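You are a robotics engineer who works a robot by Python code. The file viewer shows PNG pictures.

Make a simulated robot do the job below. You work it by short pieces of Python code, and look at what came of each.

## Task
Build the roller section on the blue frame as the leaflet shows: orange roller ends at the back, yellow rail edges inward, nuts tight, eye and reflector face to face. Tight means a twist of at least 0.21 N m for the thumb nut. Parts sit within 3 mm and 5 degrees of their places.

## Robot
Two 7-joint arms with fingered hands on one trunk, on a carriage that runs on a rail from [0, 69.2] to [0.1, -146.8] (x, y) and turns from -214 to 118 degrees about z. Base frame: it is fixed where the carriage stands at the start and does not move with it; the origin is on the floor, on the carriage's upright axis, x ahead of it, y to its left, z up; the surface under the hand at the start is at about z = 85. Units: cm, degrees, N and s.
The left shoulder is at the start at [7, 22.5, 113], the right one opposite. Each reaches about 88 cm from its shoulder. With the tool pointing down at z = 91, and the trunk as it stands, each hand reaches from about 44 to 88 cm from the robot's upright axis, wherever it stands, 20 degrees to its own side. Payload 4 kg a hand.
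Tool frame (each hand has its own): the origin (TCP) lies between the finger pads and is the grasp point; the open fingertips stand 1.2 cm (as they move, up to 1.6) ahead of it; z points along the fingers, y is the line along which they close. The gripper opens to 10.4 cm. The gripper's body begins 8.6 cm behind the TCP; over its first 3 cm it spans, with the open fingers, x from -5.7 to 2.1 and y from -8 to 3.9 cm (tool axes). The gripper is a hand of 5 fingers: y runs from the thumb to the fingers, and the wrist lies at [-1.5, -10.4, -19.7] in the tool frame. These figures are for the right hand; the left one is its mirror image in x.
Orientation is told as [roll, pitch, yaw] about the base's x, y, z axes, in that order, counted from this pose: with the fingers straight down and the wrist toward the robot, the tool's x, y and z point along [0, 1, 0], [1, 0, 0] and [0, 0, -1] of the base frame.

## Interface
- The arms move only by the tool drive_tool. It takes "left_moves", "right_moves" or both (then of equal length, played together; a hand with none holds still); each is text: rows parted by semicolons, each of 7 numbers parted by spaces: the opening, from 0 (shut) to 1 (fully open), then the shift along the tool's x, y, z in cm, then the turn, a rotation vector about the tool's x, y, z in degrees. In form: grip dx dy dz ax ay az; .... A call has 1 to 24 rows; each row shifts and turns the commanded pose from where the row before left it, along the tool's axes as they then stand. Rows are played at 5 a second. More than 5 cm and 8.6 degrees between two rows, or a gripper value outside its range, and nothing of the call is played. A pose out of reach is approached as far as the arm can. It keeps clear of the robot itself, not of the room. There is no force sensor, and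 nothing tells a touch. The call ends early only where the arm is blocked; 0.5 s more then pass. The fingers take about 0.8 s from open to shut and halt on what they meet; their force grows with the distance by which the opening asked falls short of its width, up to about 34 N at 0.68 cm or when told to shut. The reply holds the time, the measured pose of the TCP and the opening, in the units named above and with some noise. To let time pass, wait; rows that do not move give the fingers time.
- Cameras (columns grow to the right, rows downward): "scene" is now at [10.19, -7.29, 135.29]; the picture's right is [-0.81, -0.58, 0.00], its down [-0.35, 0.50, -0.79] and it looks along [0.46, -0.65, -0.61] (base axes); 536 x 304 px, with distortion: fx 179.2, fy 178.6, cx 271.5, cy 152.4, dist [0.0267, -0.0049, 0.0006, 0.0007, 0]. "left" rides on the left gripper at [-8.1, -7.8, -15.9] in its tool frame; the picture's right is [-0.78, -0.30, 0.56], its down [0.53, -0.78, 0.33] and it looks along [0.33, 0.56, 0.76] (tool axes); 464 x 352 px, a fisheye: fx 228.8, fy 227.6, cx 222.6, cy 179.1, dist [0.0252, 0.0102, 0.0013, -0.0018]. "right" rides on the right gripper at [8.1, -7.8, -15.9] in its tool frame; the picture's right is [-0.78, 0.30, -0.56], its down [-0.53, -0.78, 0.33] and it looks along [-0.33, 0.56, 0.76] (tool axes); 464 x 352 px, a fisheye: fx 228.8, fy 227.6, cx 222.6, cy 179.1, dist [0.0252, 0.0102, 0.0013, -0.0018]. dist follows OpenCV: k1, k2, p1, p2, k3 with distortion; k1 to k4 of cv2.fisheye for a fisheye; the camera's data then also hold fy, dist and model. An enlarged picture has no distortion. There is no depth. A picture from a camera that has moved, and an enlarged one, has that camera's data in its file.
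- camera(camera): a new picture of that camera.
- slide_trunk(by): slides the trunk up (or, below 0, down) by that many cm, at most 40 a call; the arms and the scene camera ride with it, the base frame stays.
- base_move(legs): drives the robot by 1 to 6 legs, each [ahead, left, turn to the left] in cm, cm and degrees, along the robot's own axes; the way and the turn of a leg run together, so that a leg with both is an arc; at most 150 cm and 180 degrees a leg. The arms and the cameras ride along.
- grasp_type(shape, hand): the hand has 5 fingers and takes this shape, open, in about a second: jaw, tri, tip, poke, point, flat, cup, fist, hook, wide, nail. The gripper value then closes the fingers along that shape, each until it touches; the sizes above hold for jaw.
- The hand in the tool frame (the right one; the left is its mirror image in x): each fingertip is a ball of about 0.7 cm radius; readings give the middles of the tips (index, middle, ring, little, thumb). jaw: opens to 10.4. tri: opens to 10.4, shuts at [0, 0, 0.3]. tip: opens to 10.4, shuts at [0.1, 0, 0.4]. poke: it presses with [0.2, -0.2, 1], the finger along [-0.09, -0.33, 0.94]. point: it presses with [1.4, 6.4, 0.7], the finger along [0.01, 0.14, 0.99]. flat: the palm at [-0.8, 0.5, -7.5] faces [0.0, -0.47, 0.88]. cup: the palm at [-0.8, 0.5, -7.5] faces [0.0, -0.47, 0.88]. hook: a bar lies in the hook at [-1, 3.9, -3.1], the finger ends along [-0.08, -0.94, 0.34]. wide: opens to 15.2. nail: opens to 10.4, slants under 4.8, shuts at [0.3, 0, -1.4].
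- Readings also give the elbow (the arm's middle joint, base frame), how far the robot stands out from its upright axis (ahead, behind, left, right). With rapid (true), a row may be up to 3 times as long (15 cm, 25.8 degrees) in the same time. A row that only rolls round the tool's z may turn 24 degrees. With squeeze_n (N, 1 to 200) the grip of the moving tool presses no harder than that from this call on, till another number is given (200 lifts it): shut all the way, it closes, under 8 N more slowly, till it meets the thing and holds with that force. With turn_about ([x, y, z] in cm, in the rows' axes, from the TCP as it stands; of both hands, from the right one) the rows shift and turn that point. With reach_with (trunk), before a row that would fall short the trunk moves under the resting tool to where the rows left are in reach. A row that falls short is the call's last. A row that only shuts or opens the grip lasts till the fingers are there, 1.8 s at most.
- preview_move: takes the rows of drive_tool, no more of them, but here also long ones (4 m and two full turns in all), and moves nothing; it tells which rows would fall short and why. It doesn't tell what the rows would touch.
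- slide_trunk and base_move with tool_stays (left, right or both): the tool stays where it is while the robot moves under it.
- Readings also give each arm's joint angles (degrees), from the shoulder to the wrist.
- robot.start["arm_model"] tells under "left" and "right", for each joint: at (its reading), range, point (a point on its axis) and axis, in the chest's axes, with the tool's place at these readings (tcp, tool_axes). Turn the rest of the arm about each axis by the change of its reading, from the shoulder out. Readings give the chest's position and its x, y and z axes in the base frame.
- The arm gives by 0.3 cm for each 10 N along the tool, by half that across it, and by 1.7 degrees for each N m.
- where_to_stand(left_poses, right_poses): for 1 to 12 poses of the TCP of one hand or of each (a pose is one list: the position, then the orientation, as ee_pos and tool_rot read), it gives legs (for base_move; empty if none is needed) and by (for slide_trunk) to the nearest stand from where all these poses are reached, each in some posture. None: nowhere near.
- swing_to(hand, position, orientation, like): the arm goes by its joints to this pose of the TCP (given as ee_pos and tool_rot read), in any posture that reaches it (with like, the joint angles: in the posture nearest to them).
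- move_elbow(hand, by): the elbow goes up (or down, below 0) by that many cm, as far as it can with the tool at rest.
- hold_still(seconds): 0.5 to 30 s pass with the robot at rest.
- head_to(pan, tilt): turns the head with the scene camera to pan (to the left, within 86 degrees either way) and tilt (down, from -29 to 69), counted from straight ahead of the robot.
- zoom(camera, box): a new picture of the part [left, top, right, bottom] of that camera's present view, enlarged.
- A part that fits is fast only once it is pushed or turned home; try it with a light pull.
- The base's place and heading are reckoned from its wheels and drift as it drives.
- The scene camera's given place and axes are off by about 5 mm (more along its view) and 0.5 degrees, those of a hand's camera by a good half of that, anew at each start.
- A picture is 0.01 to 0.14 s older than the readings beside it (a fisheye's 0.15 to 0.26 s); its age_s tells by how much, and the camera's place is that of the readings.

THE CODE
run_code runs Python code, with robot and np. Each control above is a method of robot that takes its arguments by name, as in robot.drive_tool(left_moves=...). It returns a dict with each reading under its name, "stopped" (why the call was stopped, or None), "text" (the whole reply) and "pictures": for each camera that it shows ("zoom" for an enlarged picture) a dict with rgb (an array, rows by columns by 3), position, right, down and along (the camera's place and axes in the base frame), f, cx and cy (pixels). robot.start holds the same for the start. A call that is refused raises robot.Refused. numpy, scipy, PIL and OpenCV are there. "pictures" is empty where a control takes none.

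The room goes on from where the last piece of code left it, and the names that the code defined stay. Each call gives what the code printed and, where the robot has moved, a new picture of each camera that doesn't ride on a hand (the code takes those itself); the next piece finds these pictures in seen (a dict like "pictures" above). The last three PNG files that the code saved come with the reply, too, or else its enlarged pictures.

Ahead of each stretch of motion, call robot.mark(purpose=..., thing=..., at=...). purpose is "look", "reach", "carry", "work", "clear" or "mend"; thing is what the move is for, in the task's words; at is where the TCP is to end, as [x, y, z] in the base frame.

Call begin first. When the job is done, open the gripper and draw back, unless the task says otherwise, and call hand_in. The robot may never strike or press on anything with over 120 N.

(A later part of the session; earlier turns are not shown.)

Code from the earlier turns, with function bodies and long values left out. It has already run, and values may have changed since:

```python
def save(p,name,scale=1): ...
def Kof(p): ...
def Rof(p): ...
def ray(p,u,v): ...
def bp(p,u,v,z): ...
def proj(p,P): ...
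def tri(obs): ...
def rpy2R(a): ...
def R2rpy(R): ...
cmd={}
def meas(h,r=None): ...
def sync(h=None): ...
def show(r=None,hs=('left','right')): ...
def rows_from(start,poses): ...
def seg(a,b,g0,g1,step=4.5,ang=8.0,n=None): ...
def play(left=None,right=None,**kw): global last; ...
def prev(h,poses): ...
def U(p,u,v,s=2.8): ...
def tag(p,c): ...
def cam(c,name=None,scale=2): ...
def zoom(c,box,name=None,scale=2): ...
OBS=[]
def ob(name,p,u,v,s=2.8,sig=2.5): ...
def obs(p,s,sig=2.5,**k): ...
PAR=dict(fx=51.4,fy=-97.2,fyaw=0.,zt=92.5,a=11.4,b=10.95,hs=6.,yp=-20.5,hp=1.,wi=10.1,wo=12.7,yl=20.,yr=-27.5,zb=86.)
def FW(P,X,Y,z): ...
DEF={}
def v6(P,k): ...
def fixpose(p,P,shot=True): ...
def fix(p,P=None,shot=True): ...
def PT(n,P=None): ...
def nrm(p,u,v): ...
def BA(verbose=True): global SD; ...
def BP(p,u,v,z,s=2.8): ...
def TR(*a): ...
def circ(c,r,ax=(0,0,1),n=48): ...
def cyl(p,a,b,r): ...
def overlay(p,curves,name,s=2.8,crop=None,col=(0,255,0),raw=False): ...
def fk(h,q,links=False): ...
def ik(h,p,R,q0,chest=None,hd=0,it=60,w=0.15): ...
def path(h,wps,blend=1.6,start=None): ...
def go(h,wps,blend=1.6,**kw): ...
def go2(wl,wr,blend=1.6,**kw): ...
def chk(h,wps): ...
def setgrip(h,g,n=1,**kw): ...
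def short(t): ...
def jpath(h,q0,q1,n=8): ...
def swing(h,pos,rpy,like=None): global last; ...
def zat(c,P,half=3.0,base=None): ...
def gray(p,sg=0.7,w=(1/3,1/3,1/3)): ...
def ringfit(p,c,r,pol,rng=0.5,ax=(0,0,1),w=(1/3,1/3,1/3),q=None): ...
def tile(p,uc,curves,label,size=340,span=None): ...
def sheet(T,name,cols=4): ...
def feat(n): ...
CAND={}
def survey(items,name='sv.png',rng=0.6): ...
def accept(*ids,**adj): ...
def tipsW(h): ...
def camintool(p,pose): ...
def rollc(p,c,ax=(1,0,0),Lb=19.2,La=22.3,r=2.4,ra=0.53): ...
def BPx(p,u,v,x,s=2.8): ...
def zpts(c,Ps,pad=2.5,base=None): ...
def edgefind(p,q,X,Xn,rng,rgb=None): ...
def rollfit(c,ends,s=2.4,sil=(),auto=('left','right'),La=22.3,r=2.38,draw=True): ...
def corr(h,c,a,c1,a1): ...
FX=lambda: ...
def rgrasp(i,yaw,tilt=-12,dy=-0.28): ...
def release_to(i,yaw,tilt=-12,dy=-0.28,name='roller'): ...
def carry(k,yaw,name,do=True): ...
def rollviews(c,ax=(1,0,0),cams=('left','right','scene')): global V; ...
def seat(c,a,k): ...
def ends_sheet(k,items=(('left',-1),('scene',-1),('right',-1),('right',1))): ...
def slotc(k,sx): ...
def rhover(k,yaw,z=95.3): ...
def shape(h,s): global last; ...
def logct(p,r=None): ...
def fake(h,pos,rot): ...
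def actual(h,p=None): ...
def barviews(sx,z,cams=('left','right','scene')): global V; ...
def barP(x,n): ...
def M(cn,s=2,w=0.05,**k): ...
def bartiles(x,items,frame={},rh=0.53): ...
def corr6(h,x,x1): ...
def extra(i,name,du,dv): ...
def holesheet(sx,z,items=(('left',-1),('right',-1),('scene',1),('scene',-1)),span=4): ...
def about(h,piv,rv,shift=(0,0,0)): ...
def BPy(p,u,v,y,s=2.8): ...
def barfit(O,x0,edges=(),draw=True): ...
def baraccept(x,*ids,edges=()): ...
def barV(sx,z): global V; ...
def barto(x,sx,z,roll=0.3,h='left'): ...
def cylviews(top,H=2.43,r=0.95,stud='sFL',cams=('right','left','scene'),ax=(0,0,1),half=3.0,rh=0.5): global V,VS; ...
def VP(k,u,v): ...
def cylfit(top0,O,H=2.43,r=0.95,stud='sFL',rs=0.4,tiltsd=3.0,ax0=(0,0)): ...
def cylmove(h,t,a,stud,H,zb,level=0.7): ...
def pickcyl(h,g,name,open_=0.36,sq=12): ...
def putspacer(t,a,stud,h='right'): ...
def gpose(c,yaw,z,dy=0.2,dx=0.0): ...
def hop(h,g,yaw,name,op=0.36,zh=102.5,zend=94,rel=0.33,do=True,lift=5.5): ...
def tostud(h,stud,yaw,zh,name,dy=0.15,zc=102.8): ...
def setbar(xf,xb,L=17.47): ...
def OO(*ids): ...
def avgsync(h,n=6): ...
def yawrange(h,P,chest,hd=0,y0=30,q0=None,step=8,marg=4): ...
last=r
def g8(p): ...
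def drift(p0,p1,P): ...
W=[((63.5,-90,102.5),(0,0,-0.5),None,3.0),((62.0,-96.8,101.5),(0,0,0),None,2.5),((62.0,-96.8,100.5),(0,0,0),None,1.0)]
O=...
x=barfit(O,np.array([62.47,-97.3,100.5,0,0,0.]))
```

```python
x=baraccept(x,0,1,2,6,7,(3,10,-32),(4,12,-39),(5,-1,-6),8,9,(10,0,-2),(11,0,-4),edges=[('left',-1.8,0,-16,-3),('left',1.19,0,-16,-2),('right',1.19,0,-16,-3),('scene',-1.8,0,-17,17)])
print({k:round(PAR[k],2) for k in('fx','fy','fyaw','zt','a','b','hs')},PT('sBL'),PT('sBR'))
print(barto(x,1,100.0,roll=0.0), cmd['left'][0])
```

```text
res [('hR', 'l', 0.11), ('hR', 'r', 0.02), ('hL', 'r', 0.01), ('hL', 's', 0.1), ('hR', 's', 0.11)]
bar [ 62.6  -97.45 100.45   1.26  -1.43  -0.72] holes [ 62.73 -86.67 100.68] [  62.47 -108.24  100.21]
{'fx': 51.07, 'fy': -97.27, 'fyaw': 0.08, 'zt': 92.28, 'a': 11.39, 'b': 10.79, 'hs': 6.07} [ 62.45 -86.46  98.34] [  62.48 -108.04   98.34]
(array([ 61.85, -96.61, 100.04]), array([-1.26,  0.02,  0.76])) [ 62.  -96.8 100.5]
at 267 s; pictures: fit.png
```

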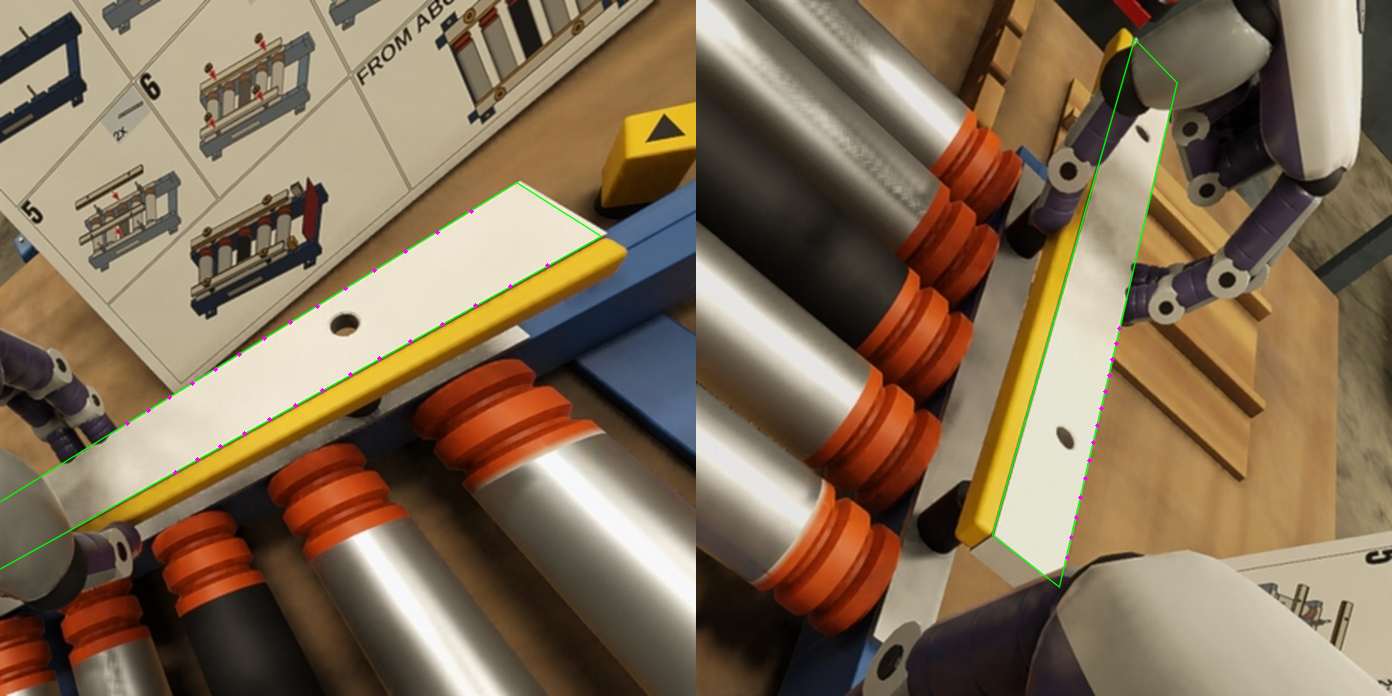

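```python
def ptiles(items,half=2.5,span=3.2):
    CAND.clear(); T=[]
    for c,ns in items.items():
        b=cam(c)
        for n in ns:
            X=PT(n); p=zat(c,X,half,base=b)
            if p is None: print('out',c,n); continue
            q=fix(p); px=np.linalg.norm(proj(q,X+Rof(q)[:,0])-proj(q,X)); uc=proj(q,X)[0]; i=len(T)
            CAND[i]=(n,p,uc,span*px); T.append(tile(p,uc,[np.array([uc,uc])],'%d %s %s'%(i,c[0],n),span=span*px))
    sheet(T,'sv.png')
OH=OO(0,1,2,6,7)
print(sorted({o[0] for o in OBS}))
for n in sorted({o[0] for o in OBS}):
    if n[0] in 'bck': print(n,PT(n))
ptiles(dict(right=['cBLi','cBLo','cBRi','cBRo','cFRi','cFRo'],scene=['cBLi','cBLo','cBRi'],left=['cBRi','cBRo','pB']))
```

```text
['bBL', 'bBR', 'bFL', 'bFR', 'boltL', 'boltR', 'cBLi', 'cBLib', 'cBLo', 'cBRi', 'cBRib', 'cBRo', 'cFLi', 'cFLib', 'cFLo', 'cFLob', 'cFRi', 'cFRib', 'cFRo', 'cFRob', 'eyeT', 'k1L', 'k1R', 'k2L', 'k2R', 'leafBL', 'leafBR', 'n1', 'n2', 'n3', 'n4', 'pB', 'pF', 'r1L', 'r1R', 'r2L', 'r2R', 'rkFR', 'rkFRi', 'sBL', 'sBR', 'sFL', 'sFR', 'sp1', 'sp2', 'spB', 'spI']
bBL [ 62.45 -86.46  92.28]
bBR [  62.48 -108.04   92.28]
bFL [ 39.66 -86.49  92.28]
bFR [  39.69 -108.07   92.28]
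boltL [ 37.17 -81.89  86.49]
boltR [  37.22 -119.87   86.49]
cBLi [ 61.15 -77.41  92.28]
cBLib [ 61.15 -77.41  86.09]
cBLo [ 63.7  -77.41  92.28]
cBRi [  61.22 -124.28   92.28]
cBRib [  61.22 -124.28   86.09]
cBRo [  63.76 -124.28   92.28]
cFLi [ 40.93 -77.44  92.28]
cFLib [ 40.93 -77.44  86.09]
cFLo [ 38.39 -77.44  92.28]
cFLob [ 38.39 -77.44  86.09]
cFRi [  41.   -124.31   92.28]
cFRib [  41.   -124.31   86.09]
cFRo [  38.45 -124.31   92.28]
cFRob [  38.45 -124.31   86.09]
k1L [ 69.17 -51.07  87.15]
k1R [ 69.21 -72.65  87.15]
k2L [ 74.43 -51.08  87.15]
k2R [ 74.39 -72.64  87.15]
at 267 s; pictures: sv.png
```

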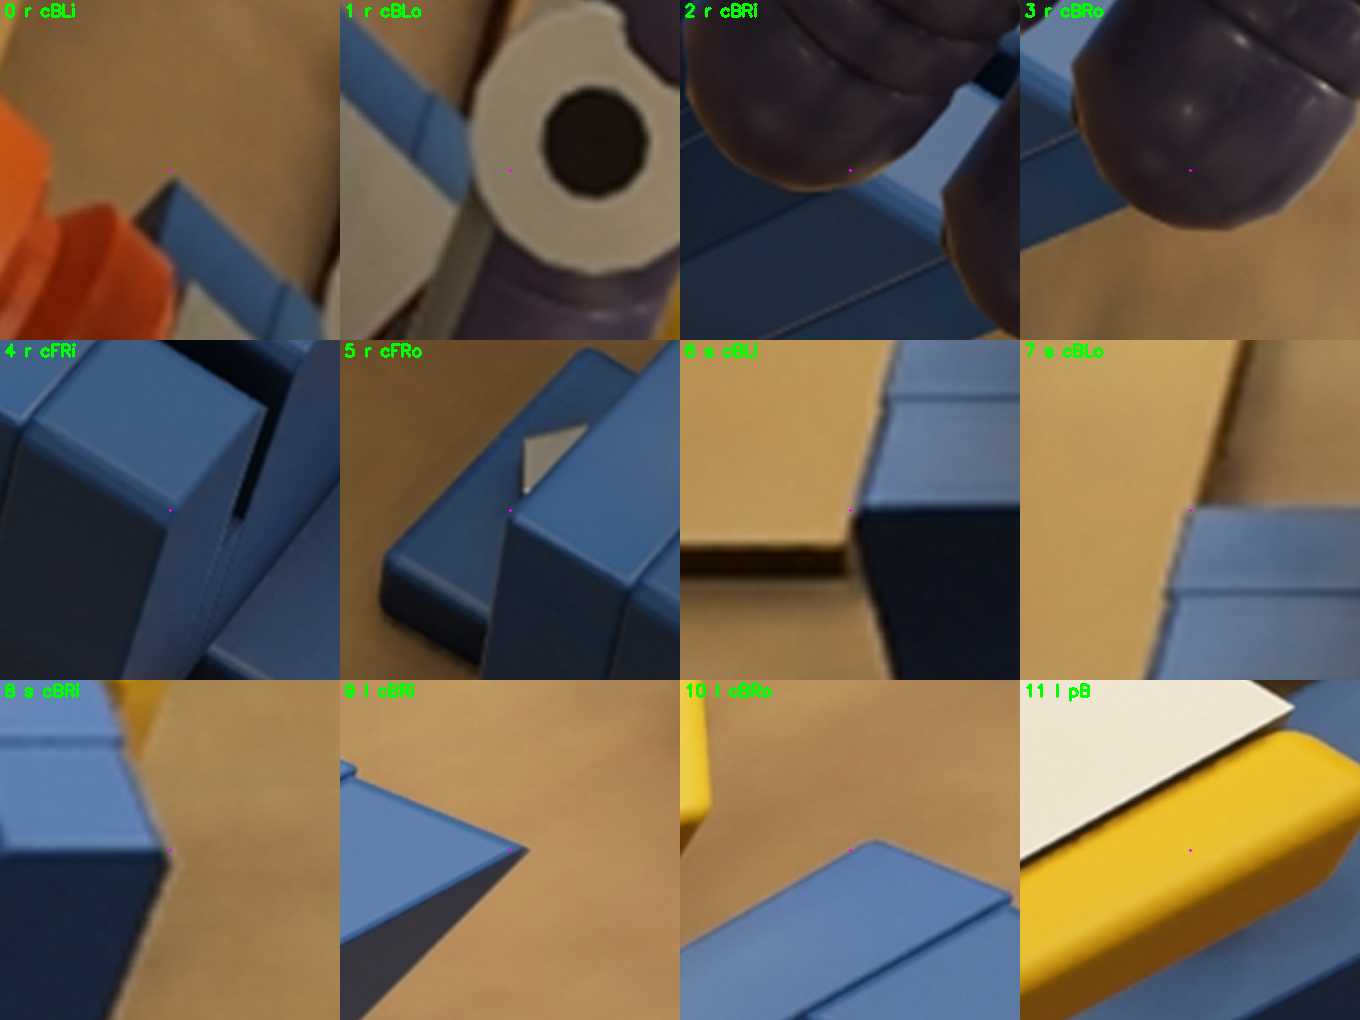

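```python
accept((0,5,6),(4,-2,3),(5,3,3),(6,5,0),(7,0,-3),(8,-2,2),(9,21,0),(10,26,-12)); BA(False)
x=barfit(OH,x,edges=[('left',-1.8,0,-16,-3),('left',1.19,0,-16,-2),('right',1.19,0,-16,-3),('scene',-1.8,0,-17,17)],draw=False)
x_=barfit(OH+O,x)
print(PT('sBL'),PT('sBR'))
print(barto(x,1,100.0,roll=0.0), cmd['left'][0])
```

```text
res [('hR', 'l', 0.05), ('hR', 'r', 0.02), ('hL', 'r', 0.01), ('hL', 's', 0.08), ('hR', 's', 0.1)]
bar [ 62.6  -97.45 100.44   1.26  -0.61  -0.61] holes [ 62.71 -86.66 100.67] [  62.48 -108.24  100.2 ]
res [('hR', 'l', 0.04), ('hR', 'r', 0.04), ('hL', 'r', 0.07), ('hL', 's', 0.04), ('hR', 's', 0.07), ('hR', 'l', 0.06), ('RB', 'l', 0.01), ('RF', 'l', 0.02), ('hR', 'r', 0.02), ('hL', 'r', 0.01), ('RF', 'r', 0.03), ('hL', 's', 0.05), ('hR', 's', 0.04), ('LB', 's', 0.01), ('LF', 's', 0.04), ('RB', 's', 0.08), ('RF', 's', 0.03)]
bar [ 62.55 -97.46 100.42   1.25  -0.02  -0.54] holes [ 62.65 -86.67 100.65] [  62.45 -108.25  100.18]
[ 62.45 -86.47  98.35] [  62.48 -108.04   98.35]
(array([ 61.86, -96.61, 100.05]), array([-1.26,  0.01,  0.67])) [ 62.  -96.8 100.5]
at 267 s; pictures: none, as the robot has not moved
```

```python
x=(x+2*x_)/3
P_,r_=barto(x,1,99.75,roll=0.0)
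r=go('left',[(P_,r_,None,0.5)]); show()
x=np.r_[FW(PAR,PAR['a'],0,99.75),0,x[4],PAR['fyaw']]
barV(1,99.75)
bartiles(x,dict(left=['hR'],right=['hR','hL'],scene=['hL','hR']),frame=dict(right=['sFL','sFR','pF'],scene=['sFL','sFR','pF','pB']))
import shutil; shutil.copy('sv.png','sv1.png'); C1=dict(CAND)
ptiles(dict(right=['cBLi','cFRi','cFRo'],scene=['cBLi','cBLo','cBRi'],left=['cBRi','cBRo'])); C2=dict(CAND)
SZ=zpts('scene',[FW(PAR,PAR['a'],y,z) for y in(-13,13) for z in (95,100)],1); save(SZ,'z3.png',2)
```

```text
left [61.79, -96.75, 99.72] [-1.1, 0.0, 0.5] gap 3.26 J [95.0, 18.0, -98.0, 91.0, 58.0, -74.0, 82.0] elb [40.0, -65.0, 123.0]
right [54.91, -134.46, 106.0] [-0.2, -0.1, 87.6] gap 4.04 J [70.0, 57.0, -48.0, 71.0, 108.0, -101.0, -71.0] elb [26.0, -146.0, 115.0]
t 268.5 base [-0.12, -96.33, -0.7] chest [0.11, -95.97, 120.6]
at 269 s; pictures: scene, sv1.png, sv.png, z3.png
```

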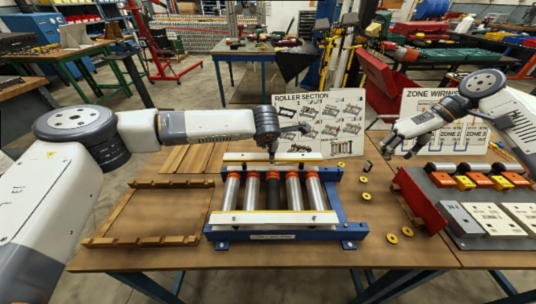

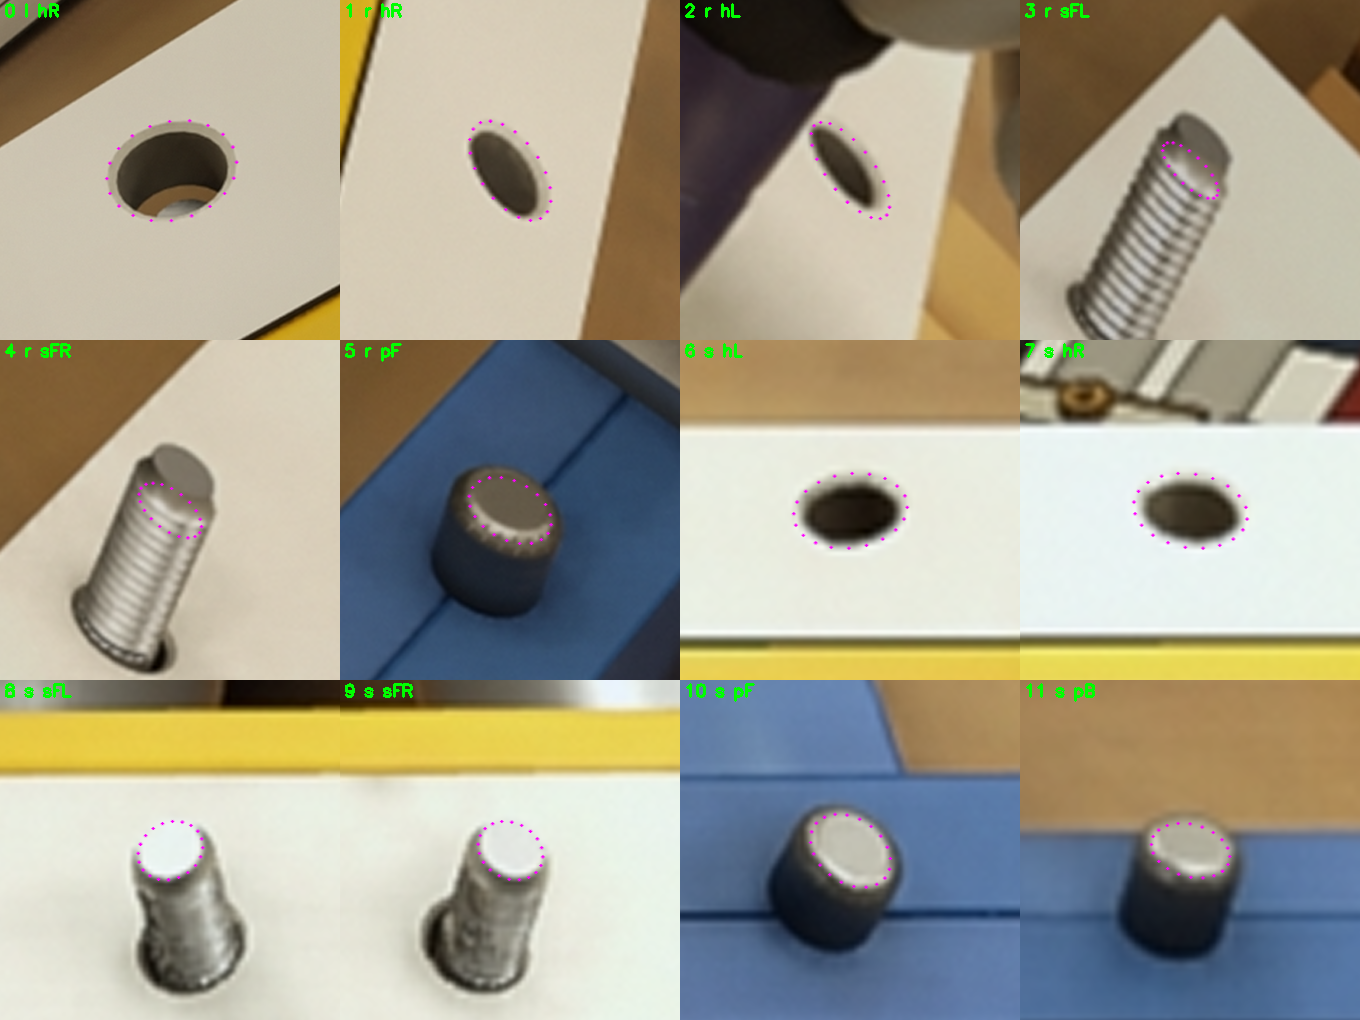

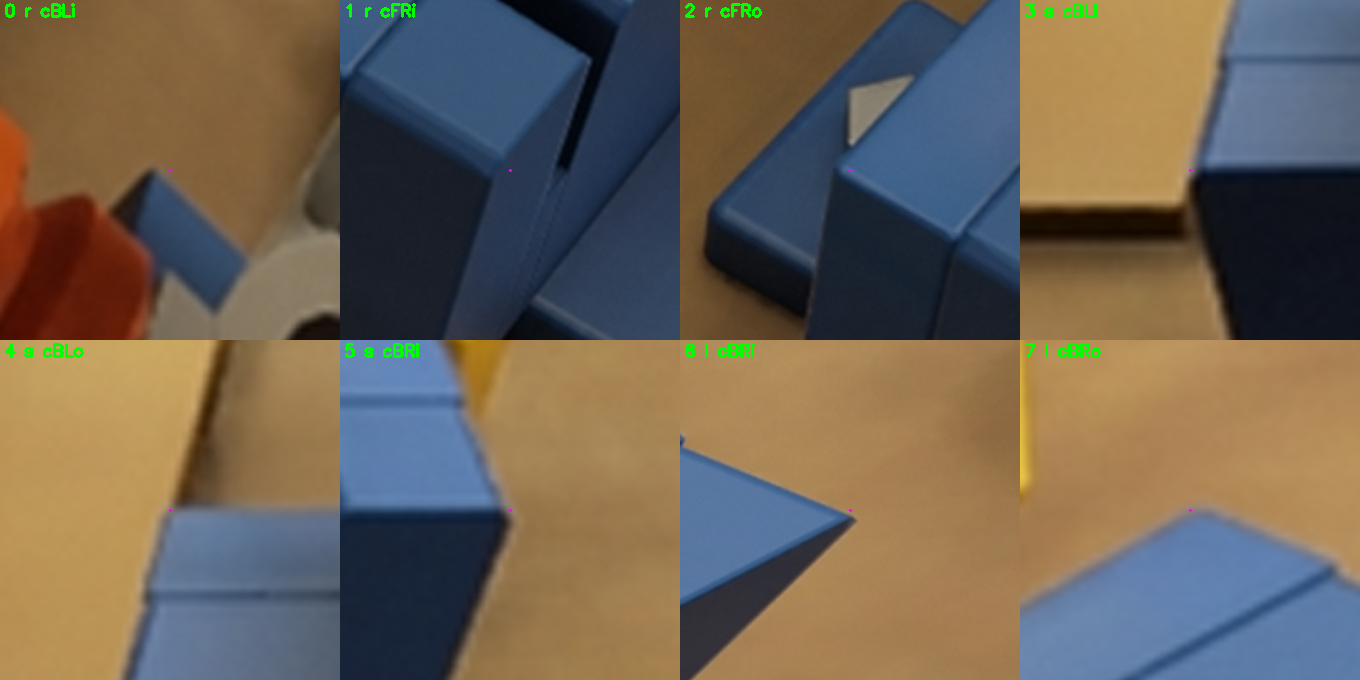

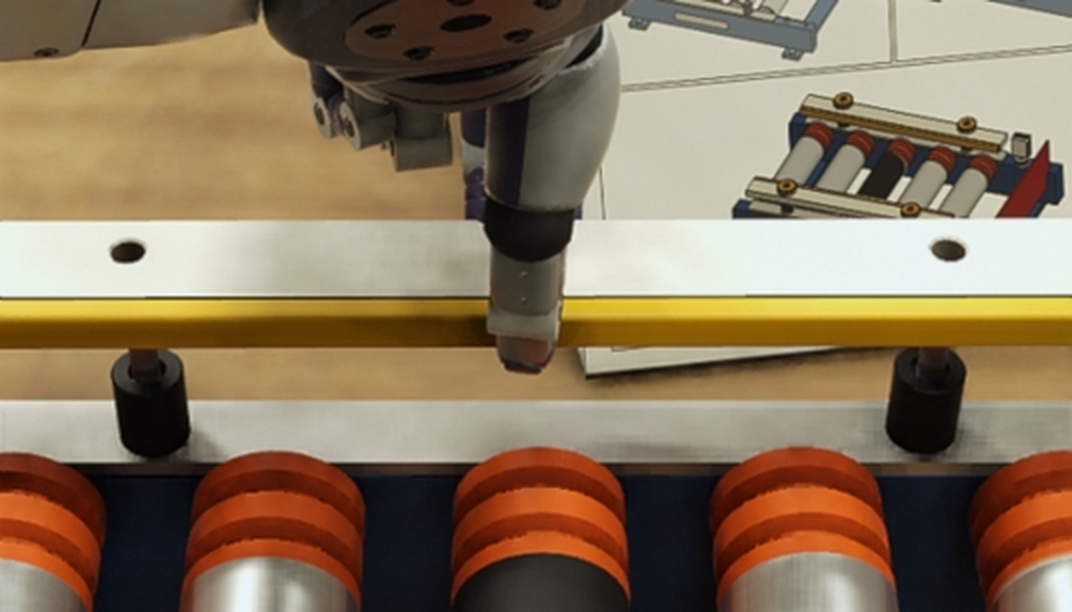

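```python
CAND.clear(); CAND.update(C2); accept((0,-17,-2),(1,-17,-1),(2,-11,-2),(3,4,0),(4,0,-3),(5,-2,1),(6,7,9),(7,13,-3))
CAND.clear(); CAND.update(C1); OH=OO(0,1,(2,-3,-2),6,7)
accept((3,10,-32),(4,12,-40),(5,-1,-6),8,9,(10,0,-2),(11,0,-4)); BA(False)
x=barfit(OH,x,edges=[('left',-1.8,0,-16,-3),('left',1.19,0,-16,-2),('right',1.19,0,-16,-3),('scene',-1.8,0,-17,17)],draw=False)
print(PT('sBL'),PT('sBR'))
print(barto(x,1,99.0,roll=0.0), cmd['left'][0],R2rpy(cmd['left'][1]))
```

```text
res [('hR', 'l', 0.02), ('hR', 'r', 0.01), ('hL', 'r', 0.01), ('hL', 's', 0.02), ('hR', 's', 0.05)]
bar [ 62.43 -97.19  99.69  -0.05   0.86   0.06] holes [ 62.42 -86.4   99.68] [  62.44 -107.98   99.7 ]
[ 62.45 -86.47  98.34] [  62.48 -108.05   98.34]
(array([ 61.93, -96.67,  99.12]), array([-1.21,  0.01,  0.64])) [ 61.89 -96.6   99.81] [-1.25  0.01  0.63]
at 269 s; pictures: none, as the robot has not moved
```

```python
P_,r_=barto(x,1,99.0,roll=0.0)
r=go('left',[(P_+[0,0,0.4],r_,None,0.4),(P_-[0,0,0.6],r_,None,0.5)]); show()
holesheet(1,98.4,items=(('left',-1),('right',-1),('scene',1),('scene',-1)))
SZ=zpts('scene',[FW(PAR,PAR['a'],y,z) for y in(-13,13) for z in (95,100)],1); save(SZ,'z3.png',2)
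```

```text
left [61.83, -96.79, 98.64] [-1.1, 0.0, 0.5] gap 3.26 J [94.0, 18.0, -99.0, 91.0, 57.0, -73.0, 82.0] elb [40.0, -65.0, 123.0]
right [54.91, -134.45, 106.01] [-0.2, -0.1, 87.6] gap 4.04 J [70.0, 57.0, -48.0, 71.0, 108.0, -101.0, -71.0] elb [26.0, -146.0, 115.0]
t 269.9 base [-0.12, -96.33, -0.7] chest [0.1, -95.96, 120.6]
at 270 s; pictures: scene, sv.png, z3.png
```

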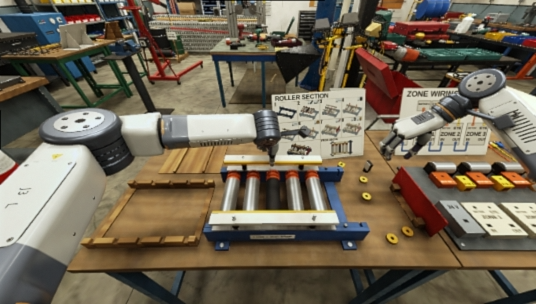

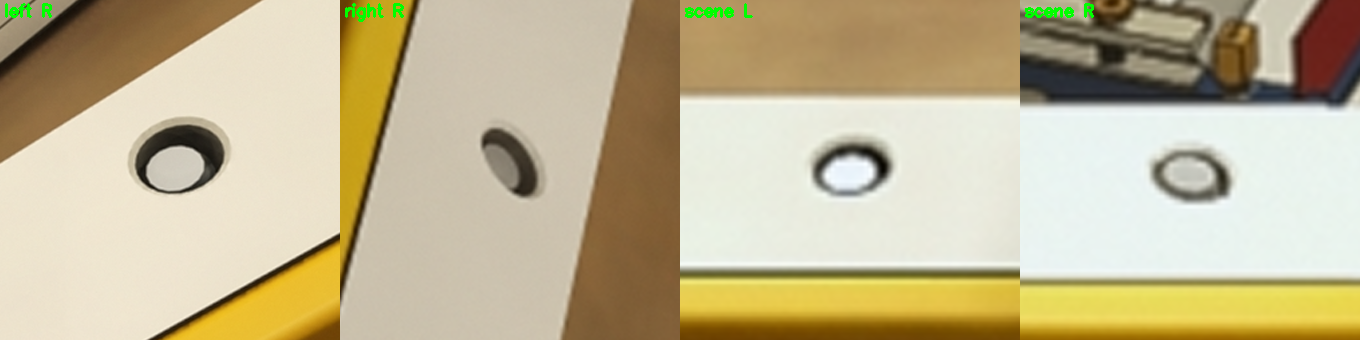

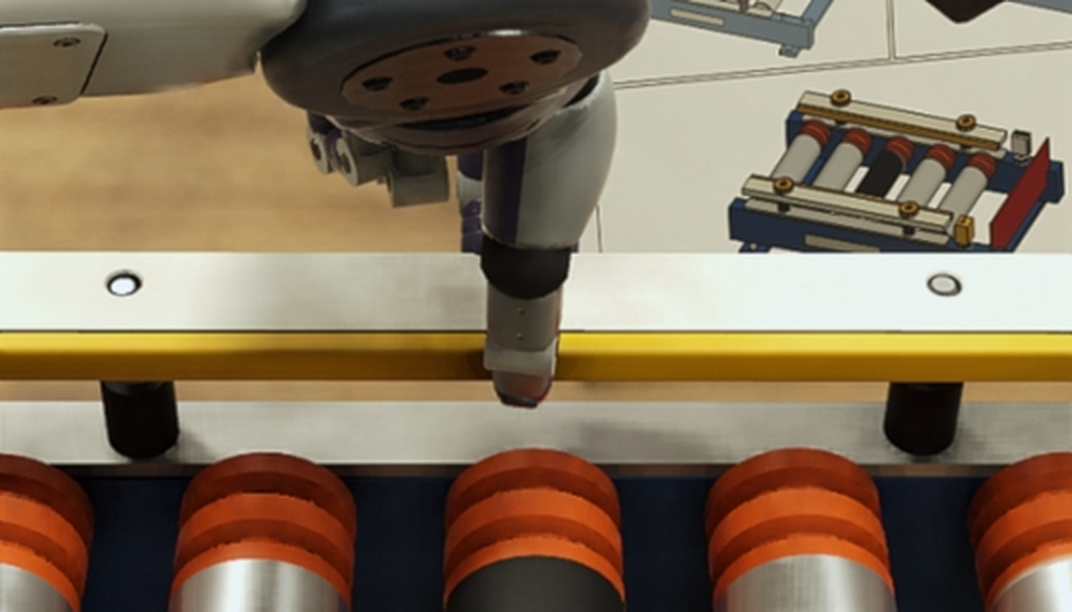

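```python
p_=cmd['left'][0].copy()
r=go('left',[((p_[0],p_[1],97.0),None,None,0.8),((p_[0],p_[1],96.45),None,None,0.4)]); show()
SZ=zpts('scene',[FW(PAR,PAR['a'],y,z) for y in(-17,17) for z in (93,98)],1); save(SZ,'z3.png',2)
RZ_=zpts('right',[FW(PAR,PAR['a'],y,z) for y in(-17,17) for z in (93,98)],1); save(RZ_,'z2.png',2)
```

```text
left [61.89, -96.82, 96.79] [-1.4, -0.1, 0.6] gap 3.17 J [93.0, 18.0, -101.0, 91.0, 55.0, -71.0, 84.0] elb [40.0, -65.0, 122.0]
right [54.88, -134.45, 106.01] [-0.2, -0.1, 87.6] gap 4.04 J [70.0, 57.0, -47.0, 72.0, 108.0, -101.0, -71.0] elb [26.0, -147.0, 115.0]
t 271.1 base [-0.12, -96.33, -0.7] chest [-0.07, -96.04, 120.79]
at 271 s; pictures: scene, z3.png, z2.png
```

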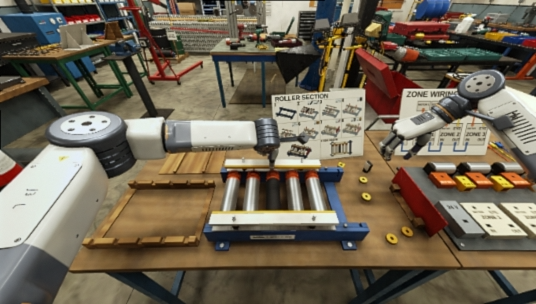

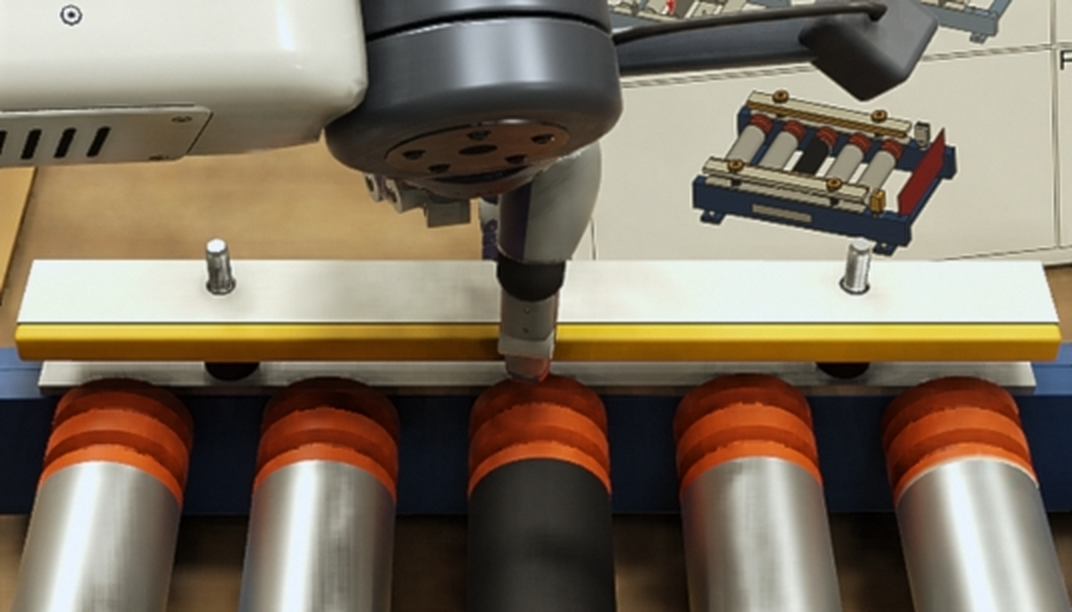

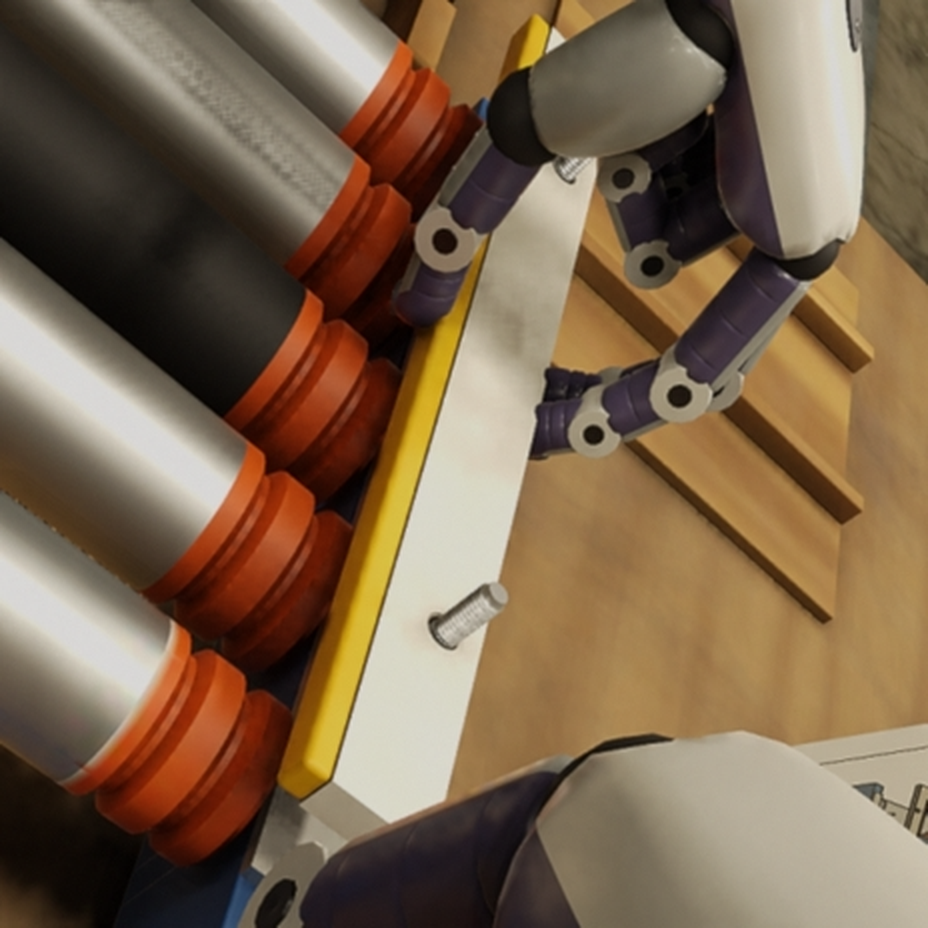

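```python
print([ (n,PT(n)) for n in('n1','n2','n3','n4')])
survey({'right':['n1','n2','n3','n4']})
```

```text
[('n1', array([  62.59, -134.16,   86.28])), ('n2', array([  54.44, -132.  ,   86.28])), ('n3', array([  41.33, -139.35,   86.28])), ('n4', array([  39.12, -133.41,   86.28]))]
0 right n1 off [-0.12 -0.09] score 5.8
1 right n2 off [-0.11 -0.09] score 5.1
2 right n3 off [-0.06 -0.08] score 5.8
3 right n4 off [-0.07 -0.08] score 5.6
at 271 s; pictures: sv.png
```

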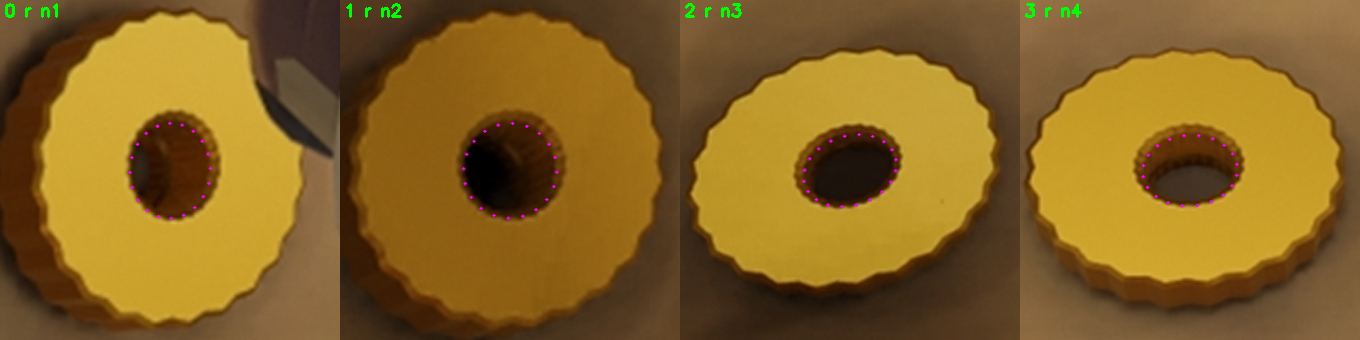

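```python
T=[]
for c,n in(('scene','n4'),('scene','n2'),('left','n2'),('left','n4')):
    X=PT(n); p=zat(c,X,2.5)
    if p is None: continue
    q=fix(p); px=np.linalg.norm(proj(q,X+Rof(q)[:,0])-proj(q,X))
    uc,C,s=ringfit(p,X,1.45,1,0.3); Xc=bp(q,*uc,X[2])
    T.append(tile(p,uc,[proj(q,circ(Xc,1.5)),proj(q,circ(Xc-[0,0,1.0],1.5))],c+n,size=340,span=4.5*px))
    T.append(tile(p,uc,[],c+n,size=340,span=4.5*px))
sheet(T,'sv.png')
```

```text
at 271 s; pictures: sv.png
```

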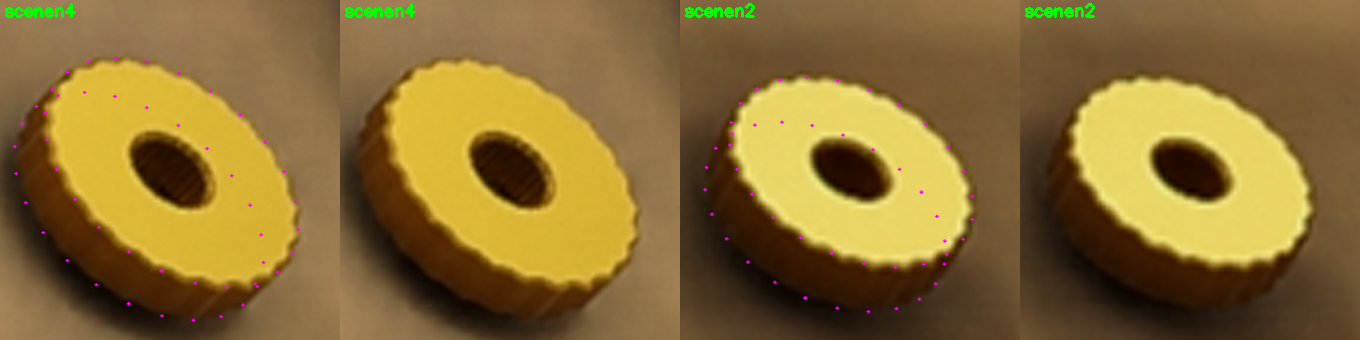

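```python
pl_=cmd['left'][0].copy()
WLp=[(pl_+[0,0,6],(0,0,0),0.5,2.2),((60,-82,105),(0,0,-30),0.5),((58,-62,106),(0,0,-80),0.5)]
print(short(chk('left',WLp)))
gN=gpose(PT('n2'),100,86.2,0.15)
WRp=[((gN[0],gN[1],95),(0,0,100),0.42,3.0),((gN[0],gN[1],89.5),None,0.42,2.0)]
s_=gpose(PT('sBL'),100,100.2,0.15)
print(short(chk('right',WRp+[(gN,None,0.42),((gN[0],gN[1],103),None,0),((s_[0],s_[1],103),None,0),(s_,None,0),(s_-[0,0,2.4],(0,0,-45),0)])))
```

```text
every row is in reach
right hand would fall short: row 15, 16, 17, 18, 19, 20, 21, 22 (row 15: the arm would meet the other arm; short by 0.3 cm and 15.0 degrees; the last pose is in reach with the trunk moved by -10.0 cm; with reach_with the robot looks for a place from which the
at 271 s; pictures: scene
```

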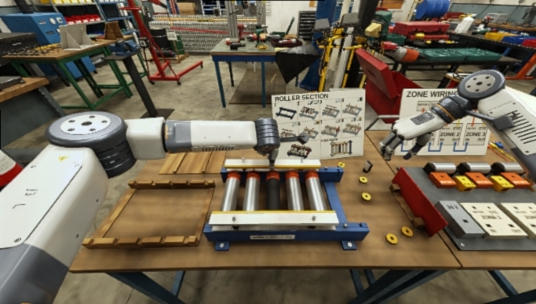

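```python
robot.mark(purpose='clear',thing='back guide rail',at=[58,-62,106])
setgrip('left',0.5)
robot.mark(purpose='reach',thing='first thumb nut',at=list(gN))
r=go2(WLp,WRp); show()
print(short(chk('right',[(gN,None,0.42),((gN[0],gN[1],103),None,0),((s_[0],s_[1],103),None,0),(s_,None,0),(s_-[0,0,2.4],(0,0,-45),0)])))
survey({'right':['n2'],'scene':['n2','sBL','sBR'],'left':['sBL','sBR','sFL','sFR']})
p=cam('left','l0.png',2); p=cam('right','r0.png',2)
```

```text
left [57.93, -62.09, 105.95] [-0.2, -0.4, -79.8] gap 5.23 J [91.0, 60.0, -82.0, 74.0, 122.0, -82.0, -65.0] elb [26.0, -45.0, 121.0]
right [54.45, -131.7, 89.49] [-0.2, -0.1, 99.7] gap 4.36 J [56.0, 52.0, -52.0, 68.0, 105.0, -92.0, -91.0] elb [26.0, -145.0, 110.0]
t 276.0 base [-0.12, -96.33, -0.7] chest [-0.0, -96.12, 120.84]
every row is in reach
0 right n2 off [ 0.06 -0.08] score 4.1
1 scene n2 off [-0.03 -0.03] score 10.7
2 scene sBL off [0.   0.01] score 10.0
3 scene sBR off [ 0.   -0.08] score 8.3
4 left sBL off [-0.19  1.06] score 3.8
5 left sBR off [-0.22  0.69] score 5.2
6 left sFL off [-0.08 -0.05] score 6.5
7 left sFR off [0.01 0.6 ] score 4.0
at 276 s; pictures: scene, sv.png, l0.png, r0.png
```

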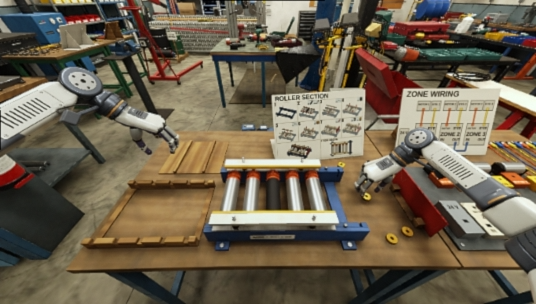

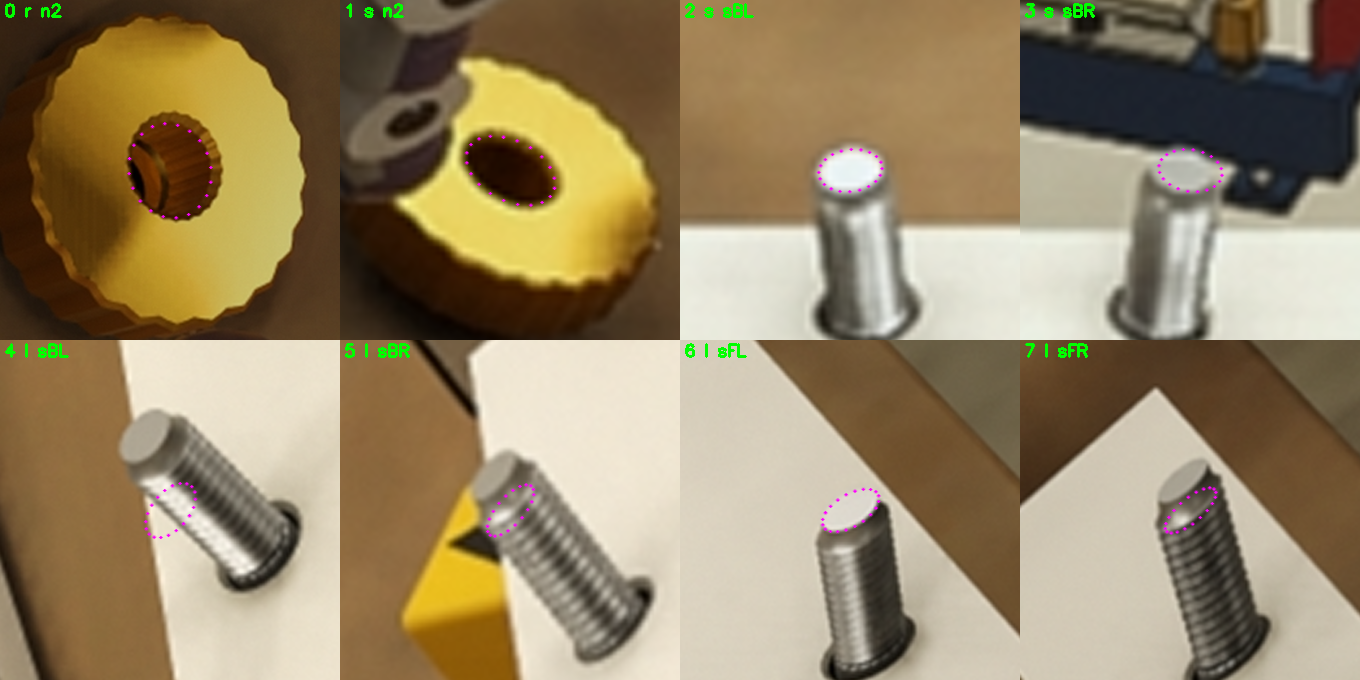

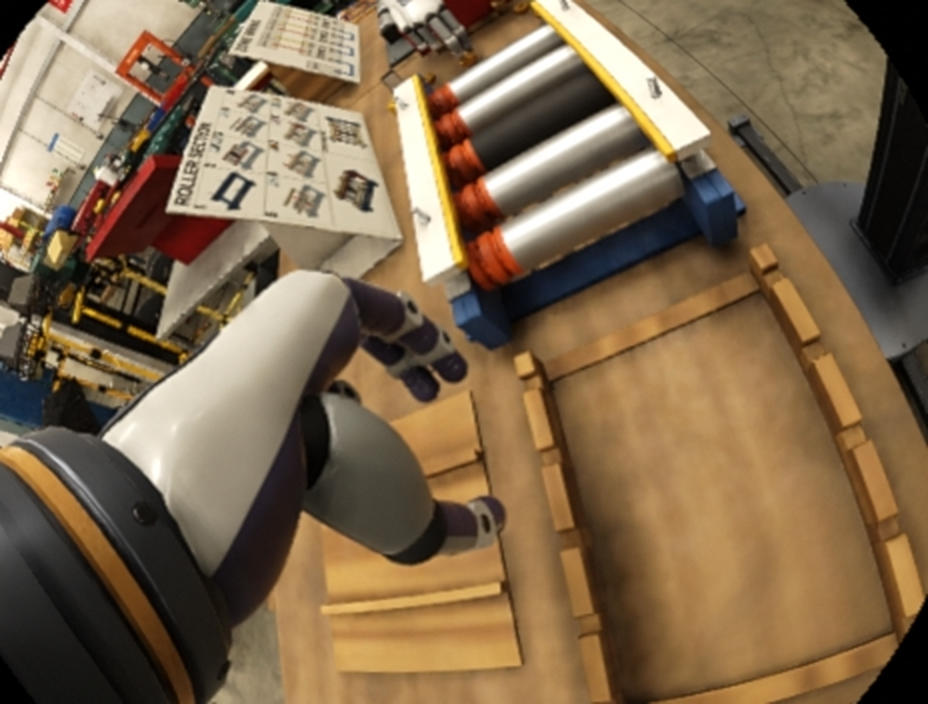

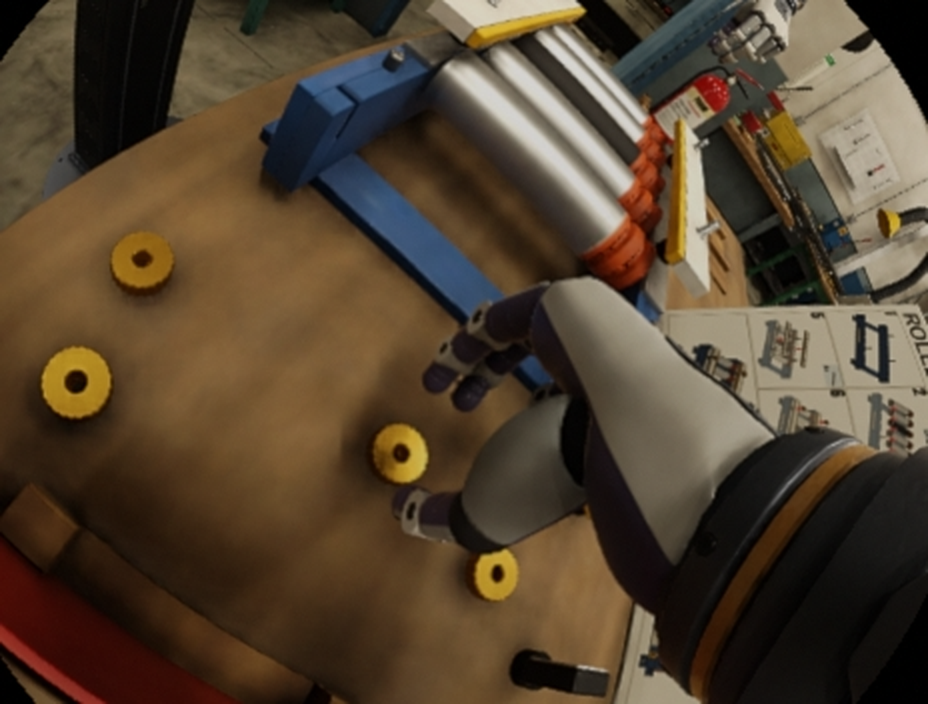

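```python
accept((4,-23,-77),(5,-14,-34),6,(7,-7,-28),2,(3,-8,0)); BA(False)
gN=np.array([54.47,-131.98,86.22])
robot.mark(purpose='reach',thing='first thumb nut',at=list(gN))
go('right',[(gN,None,0.42,1.5)]); show(hs=['right'])
setgrip('right',0,squeeze_n=12); print(last['right_finger_gap'],last['right_fingertips'])
z=zat('right',gN,3); save(z,'z1.png',2)
```

```text
right [54.41, -132.06, 86.23] [-0.2, -0.2, 99.7] gap 4.36 J [54.0, 50.0, -53.0, 64.0, 104.0, -90.0, -94.0] elb [26.0, -144.0, 108.0]
t 277.2 base [-0.12, -96.33, -0.7] chest [-0.01, -96.12, 120.84]
2.43 [[0.86, 1.77, 0.43], [-0.86, 1.5, 0.43], [-2.49, -0.73, -5.5], [-3.64, -0.86, -6.19], [-0.02, -2.45, 0.35]]
at 279 s; pictures: scene, z1.png
```

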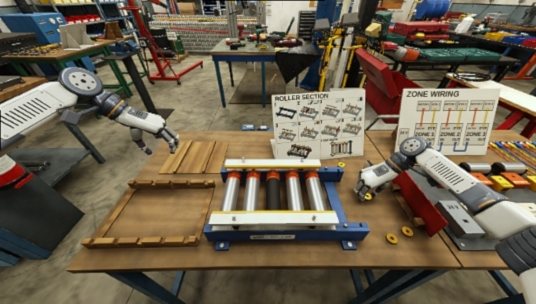

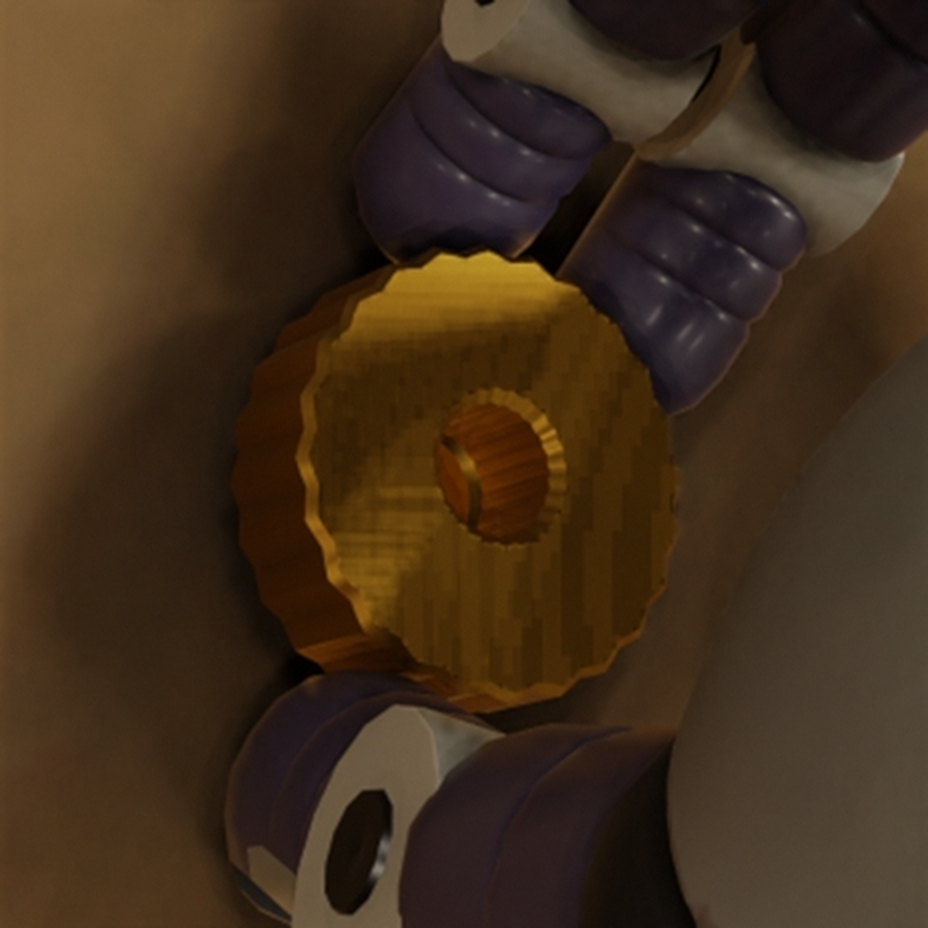

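```python
YA=100
s_=gpose(PT('sBL'),YA,100.3,0.3,-0.25)
robot.mark(purpose='carry',thing='first thumb nut',at=list(s_))
g=cmd['right'][0].copy()
W=[(g+[0,0,2.5],None,0,1.3),((g[0]+0.5,g[1]+1,100),None,0,3.5),((57,-118,103.5),None,0),((s_[0],s_[1]-1,103),(0,0,YA),0),(s_,None,0,1.2)]
go('right',W); show(hs=['right']); print(last['right_fingertips'], last.get("right joints allow a turn about the tool's z of"))
top=np.r_[PT('sBL')[:2],100.35]
cylviews(top,H=0.9,r=1.5,stud='sBL',half=2.8)
```

```text
right [62.61, -86.1, 100.29] [-0.2, -0.1, 99.7] gap 2.39 J [82.0, -2.0, -69.0, 42.0, 100.0, -78.0, -60.0] elb [41.0, -116.0, 117.0]
t 283.1 base [-0.12, -96.33, -0.7] chest [0.1, -96.1, 120.82]
[[0.78, 1.74, 0.39], [-0.95, 1.59, 0.41], [-2.53, -0.33, -6.6], [-3.64, -0.61, -7.08], [0.0, -2.17, 0.32]] [150.0, -10.0]
at 283 s; pictures: scene, sv.png
```

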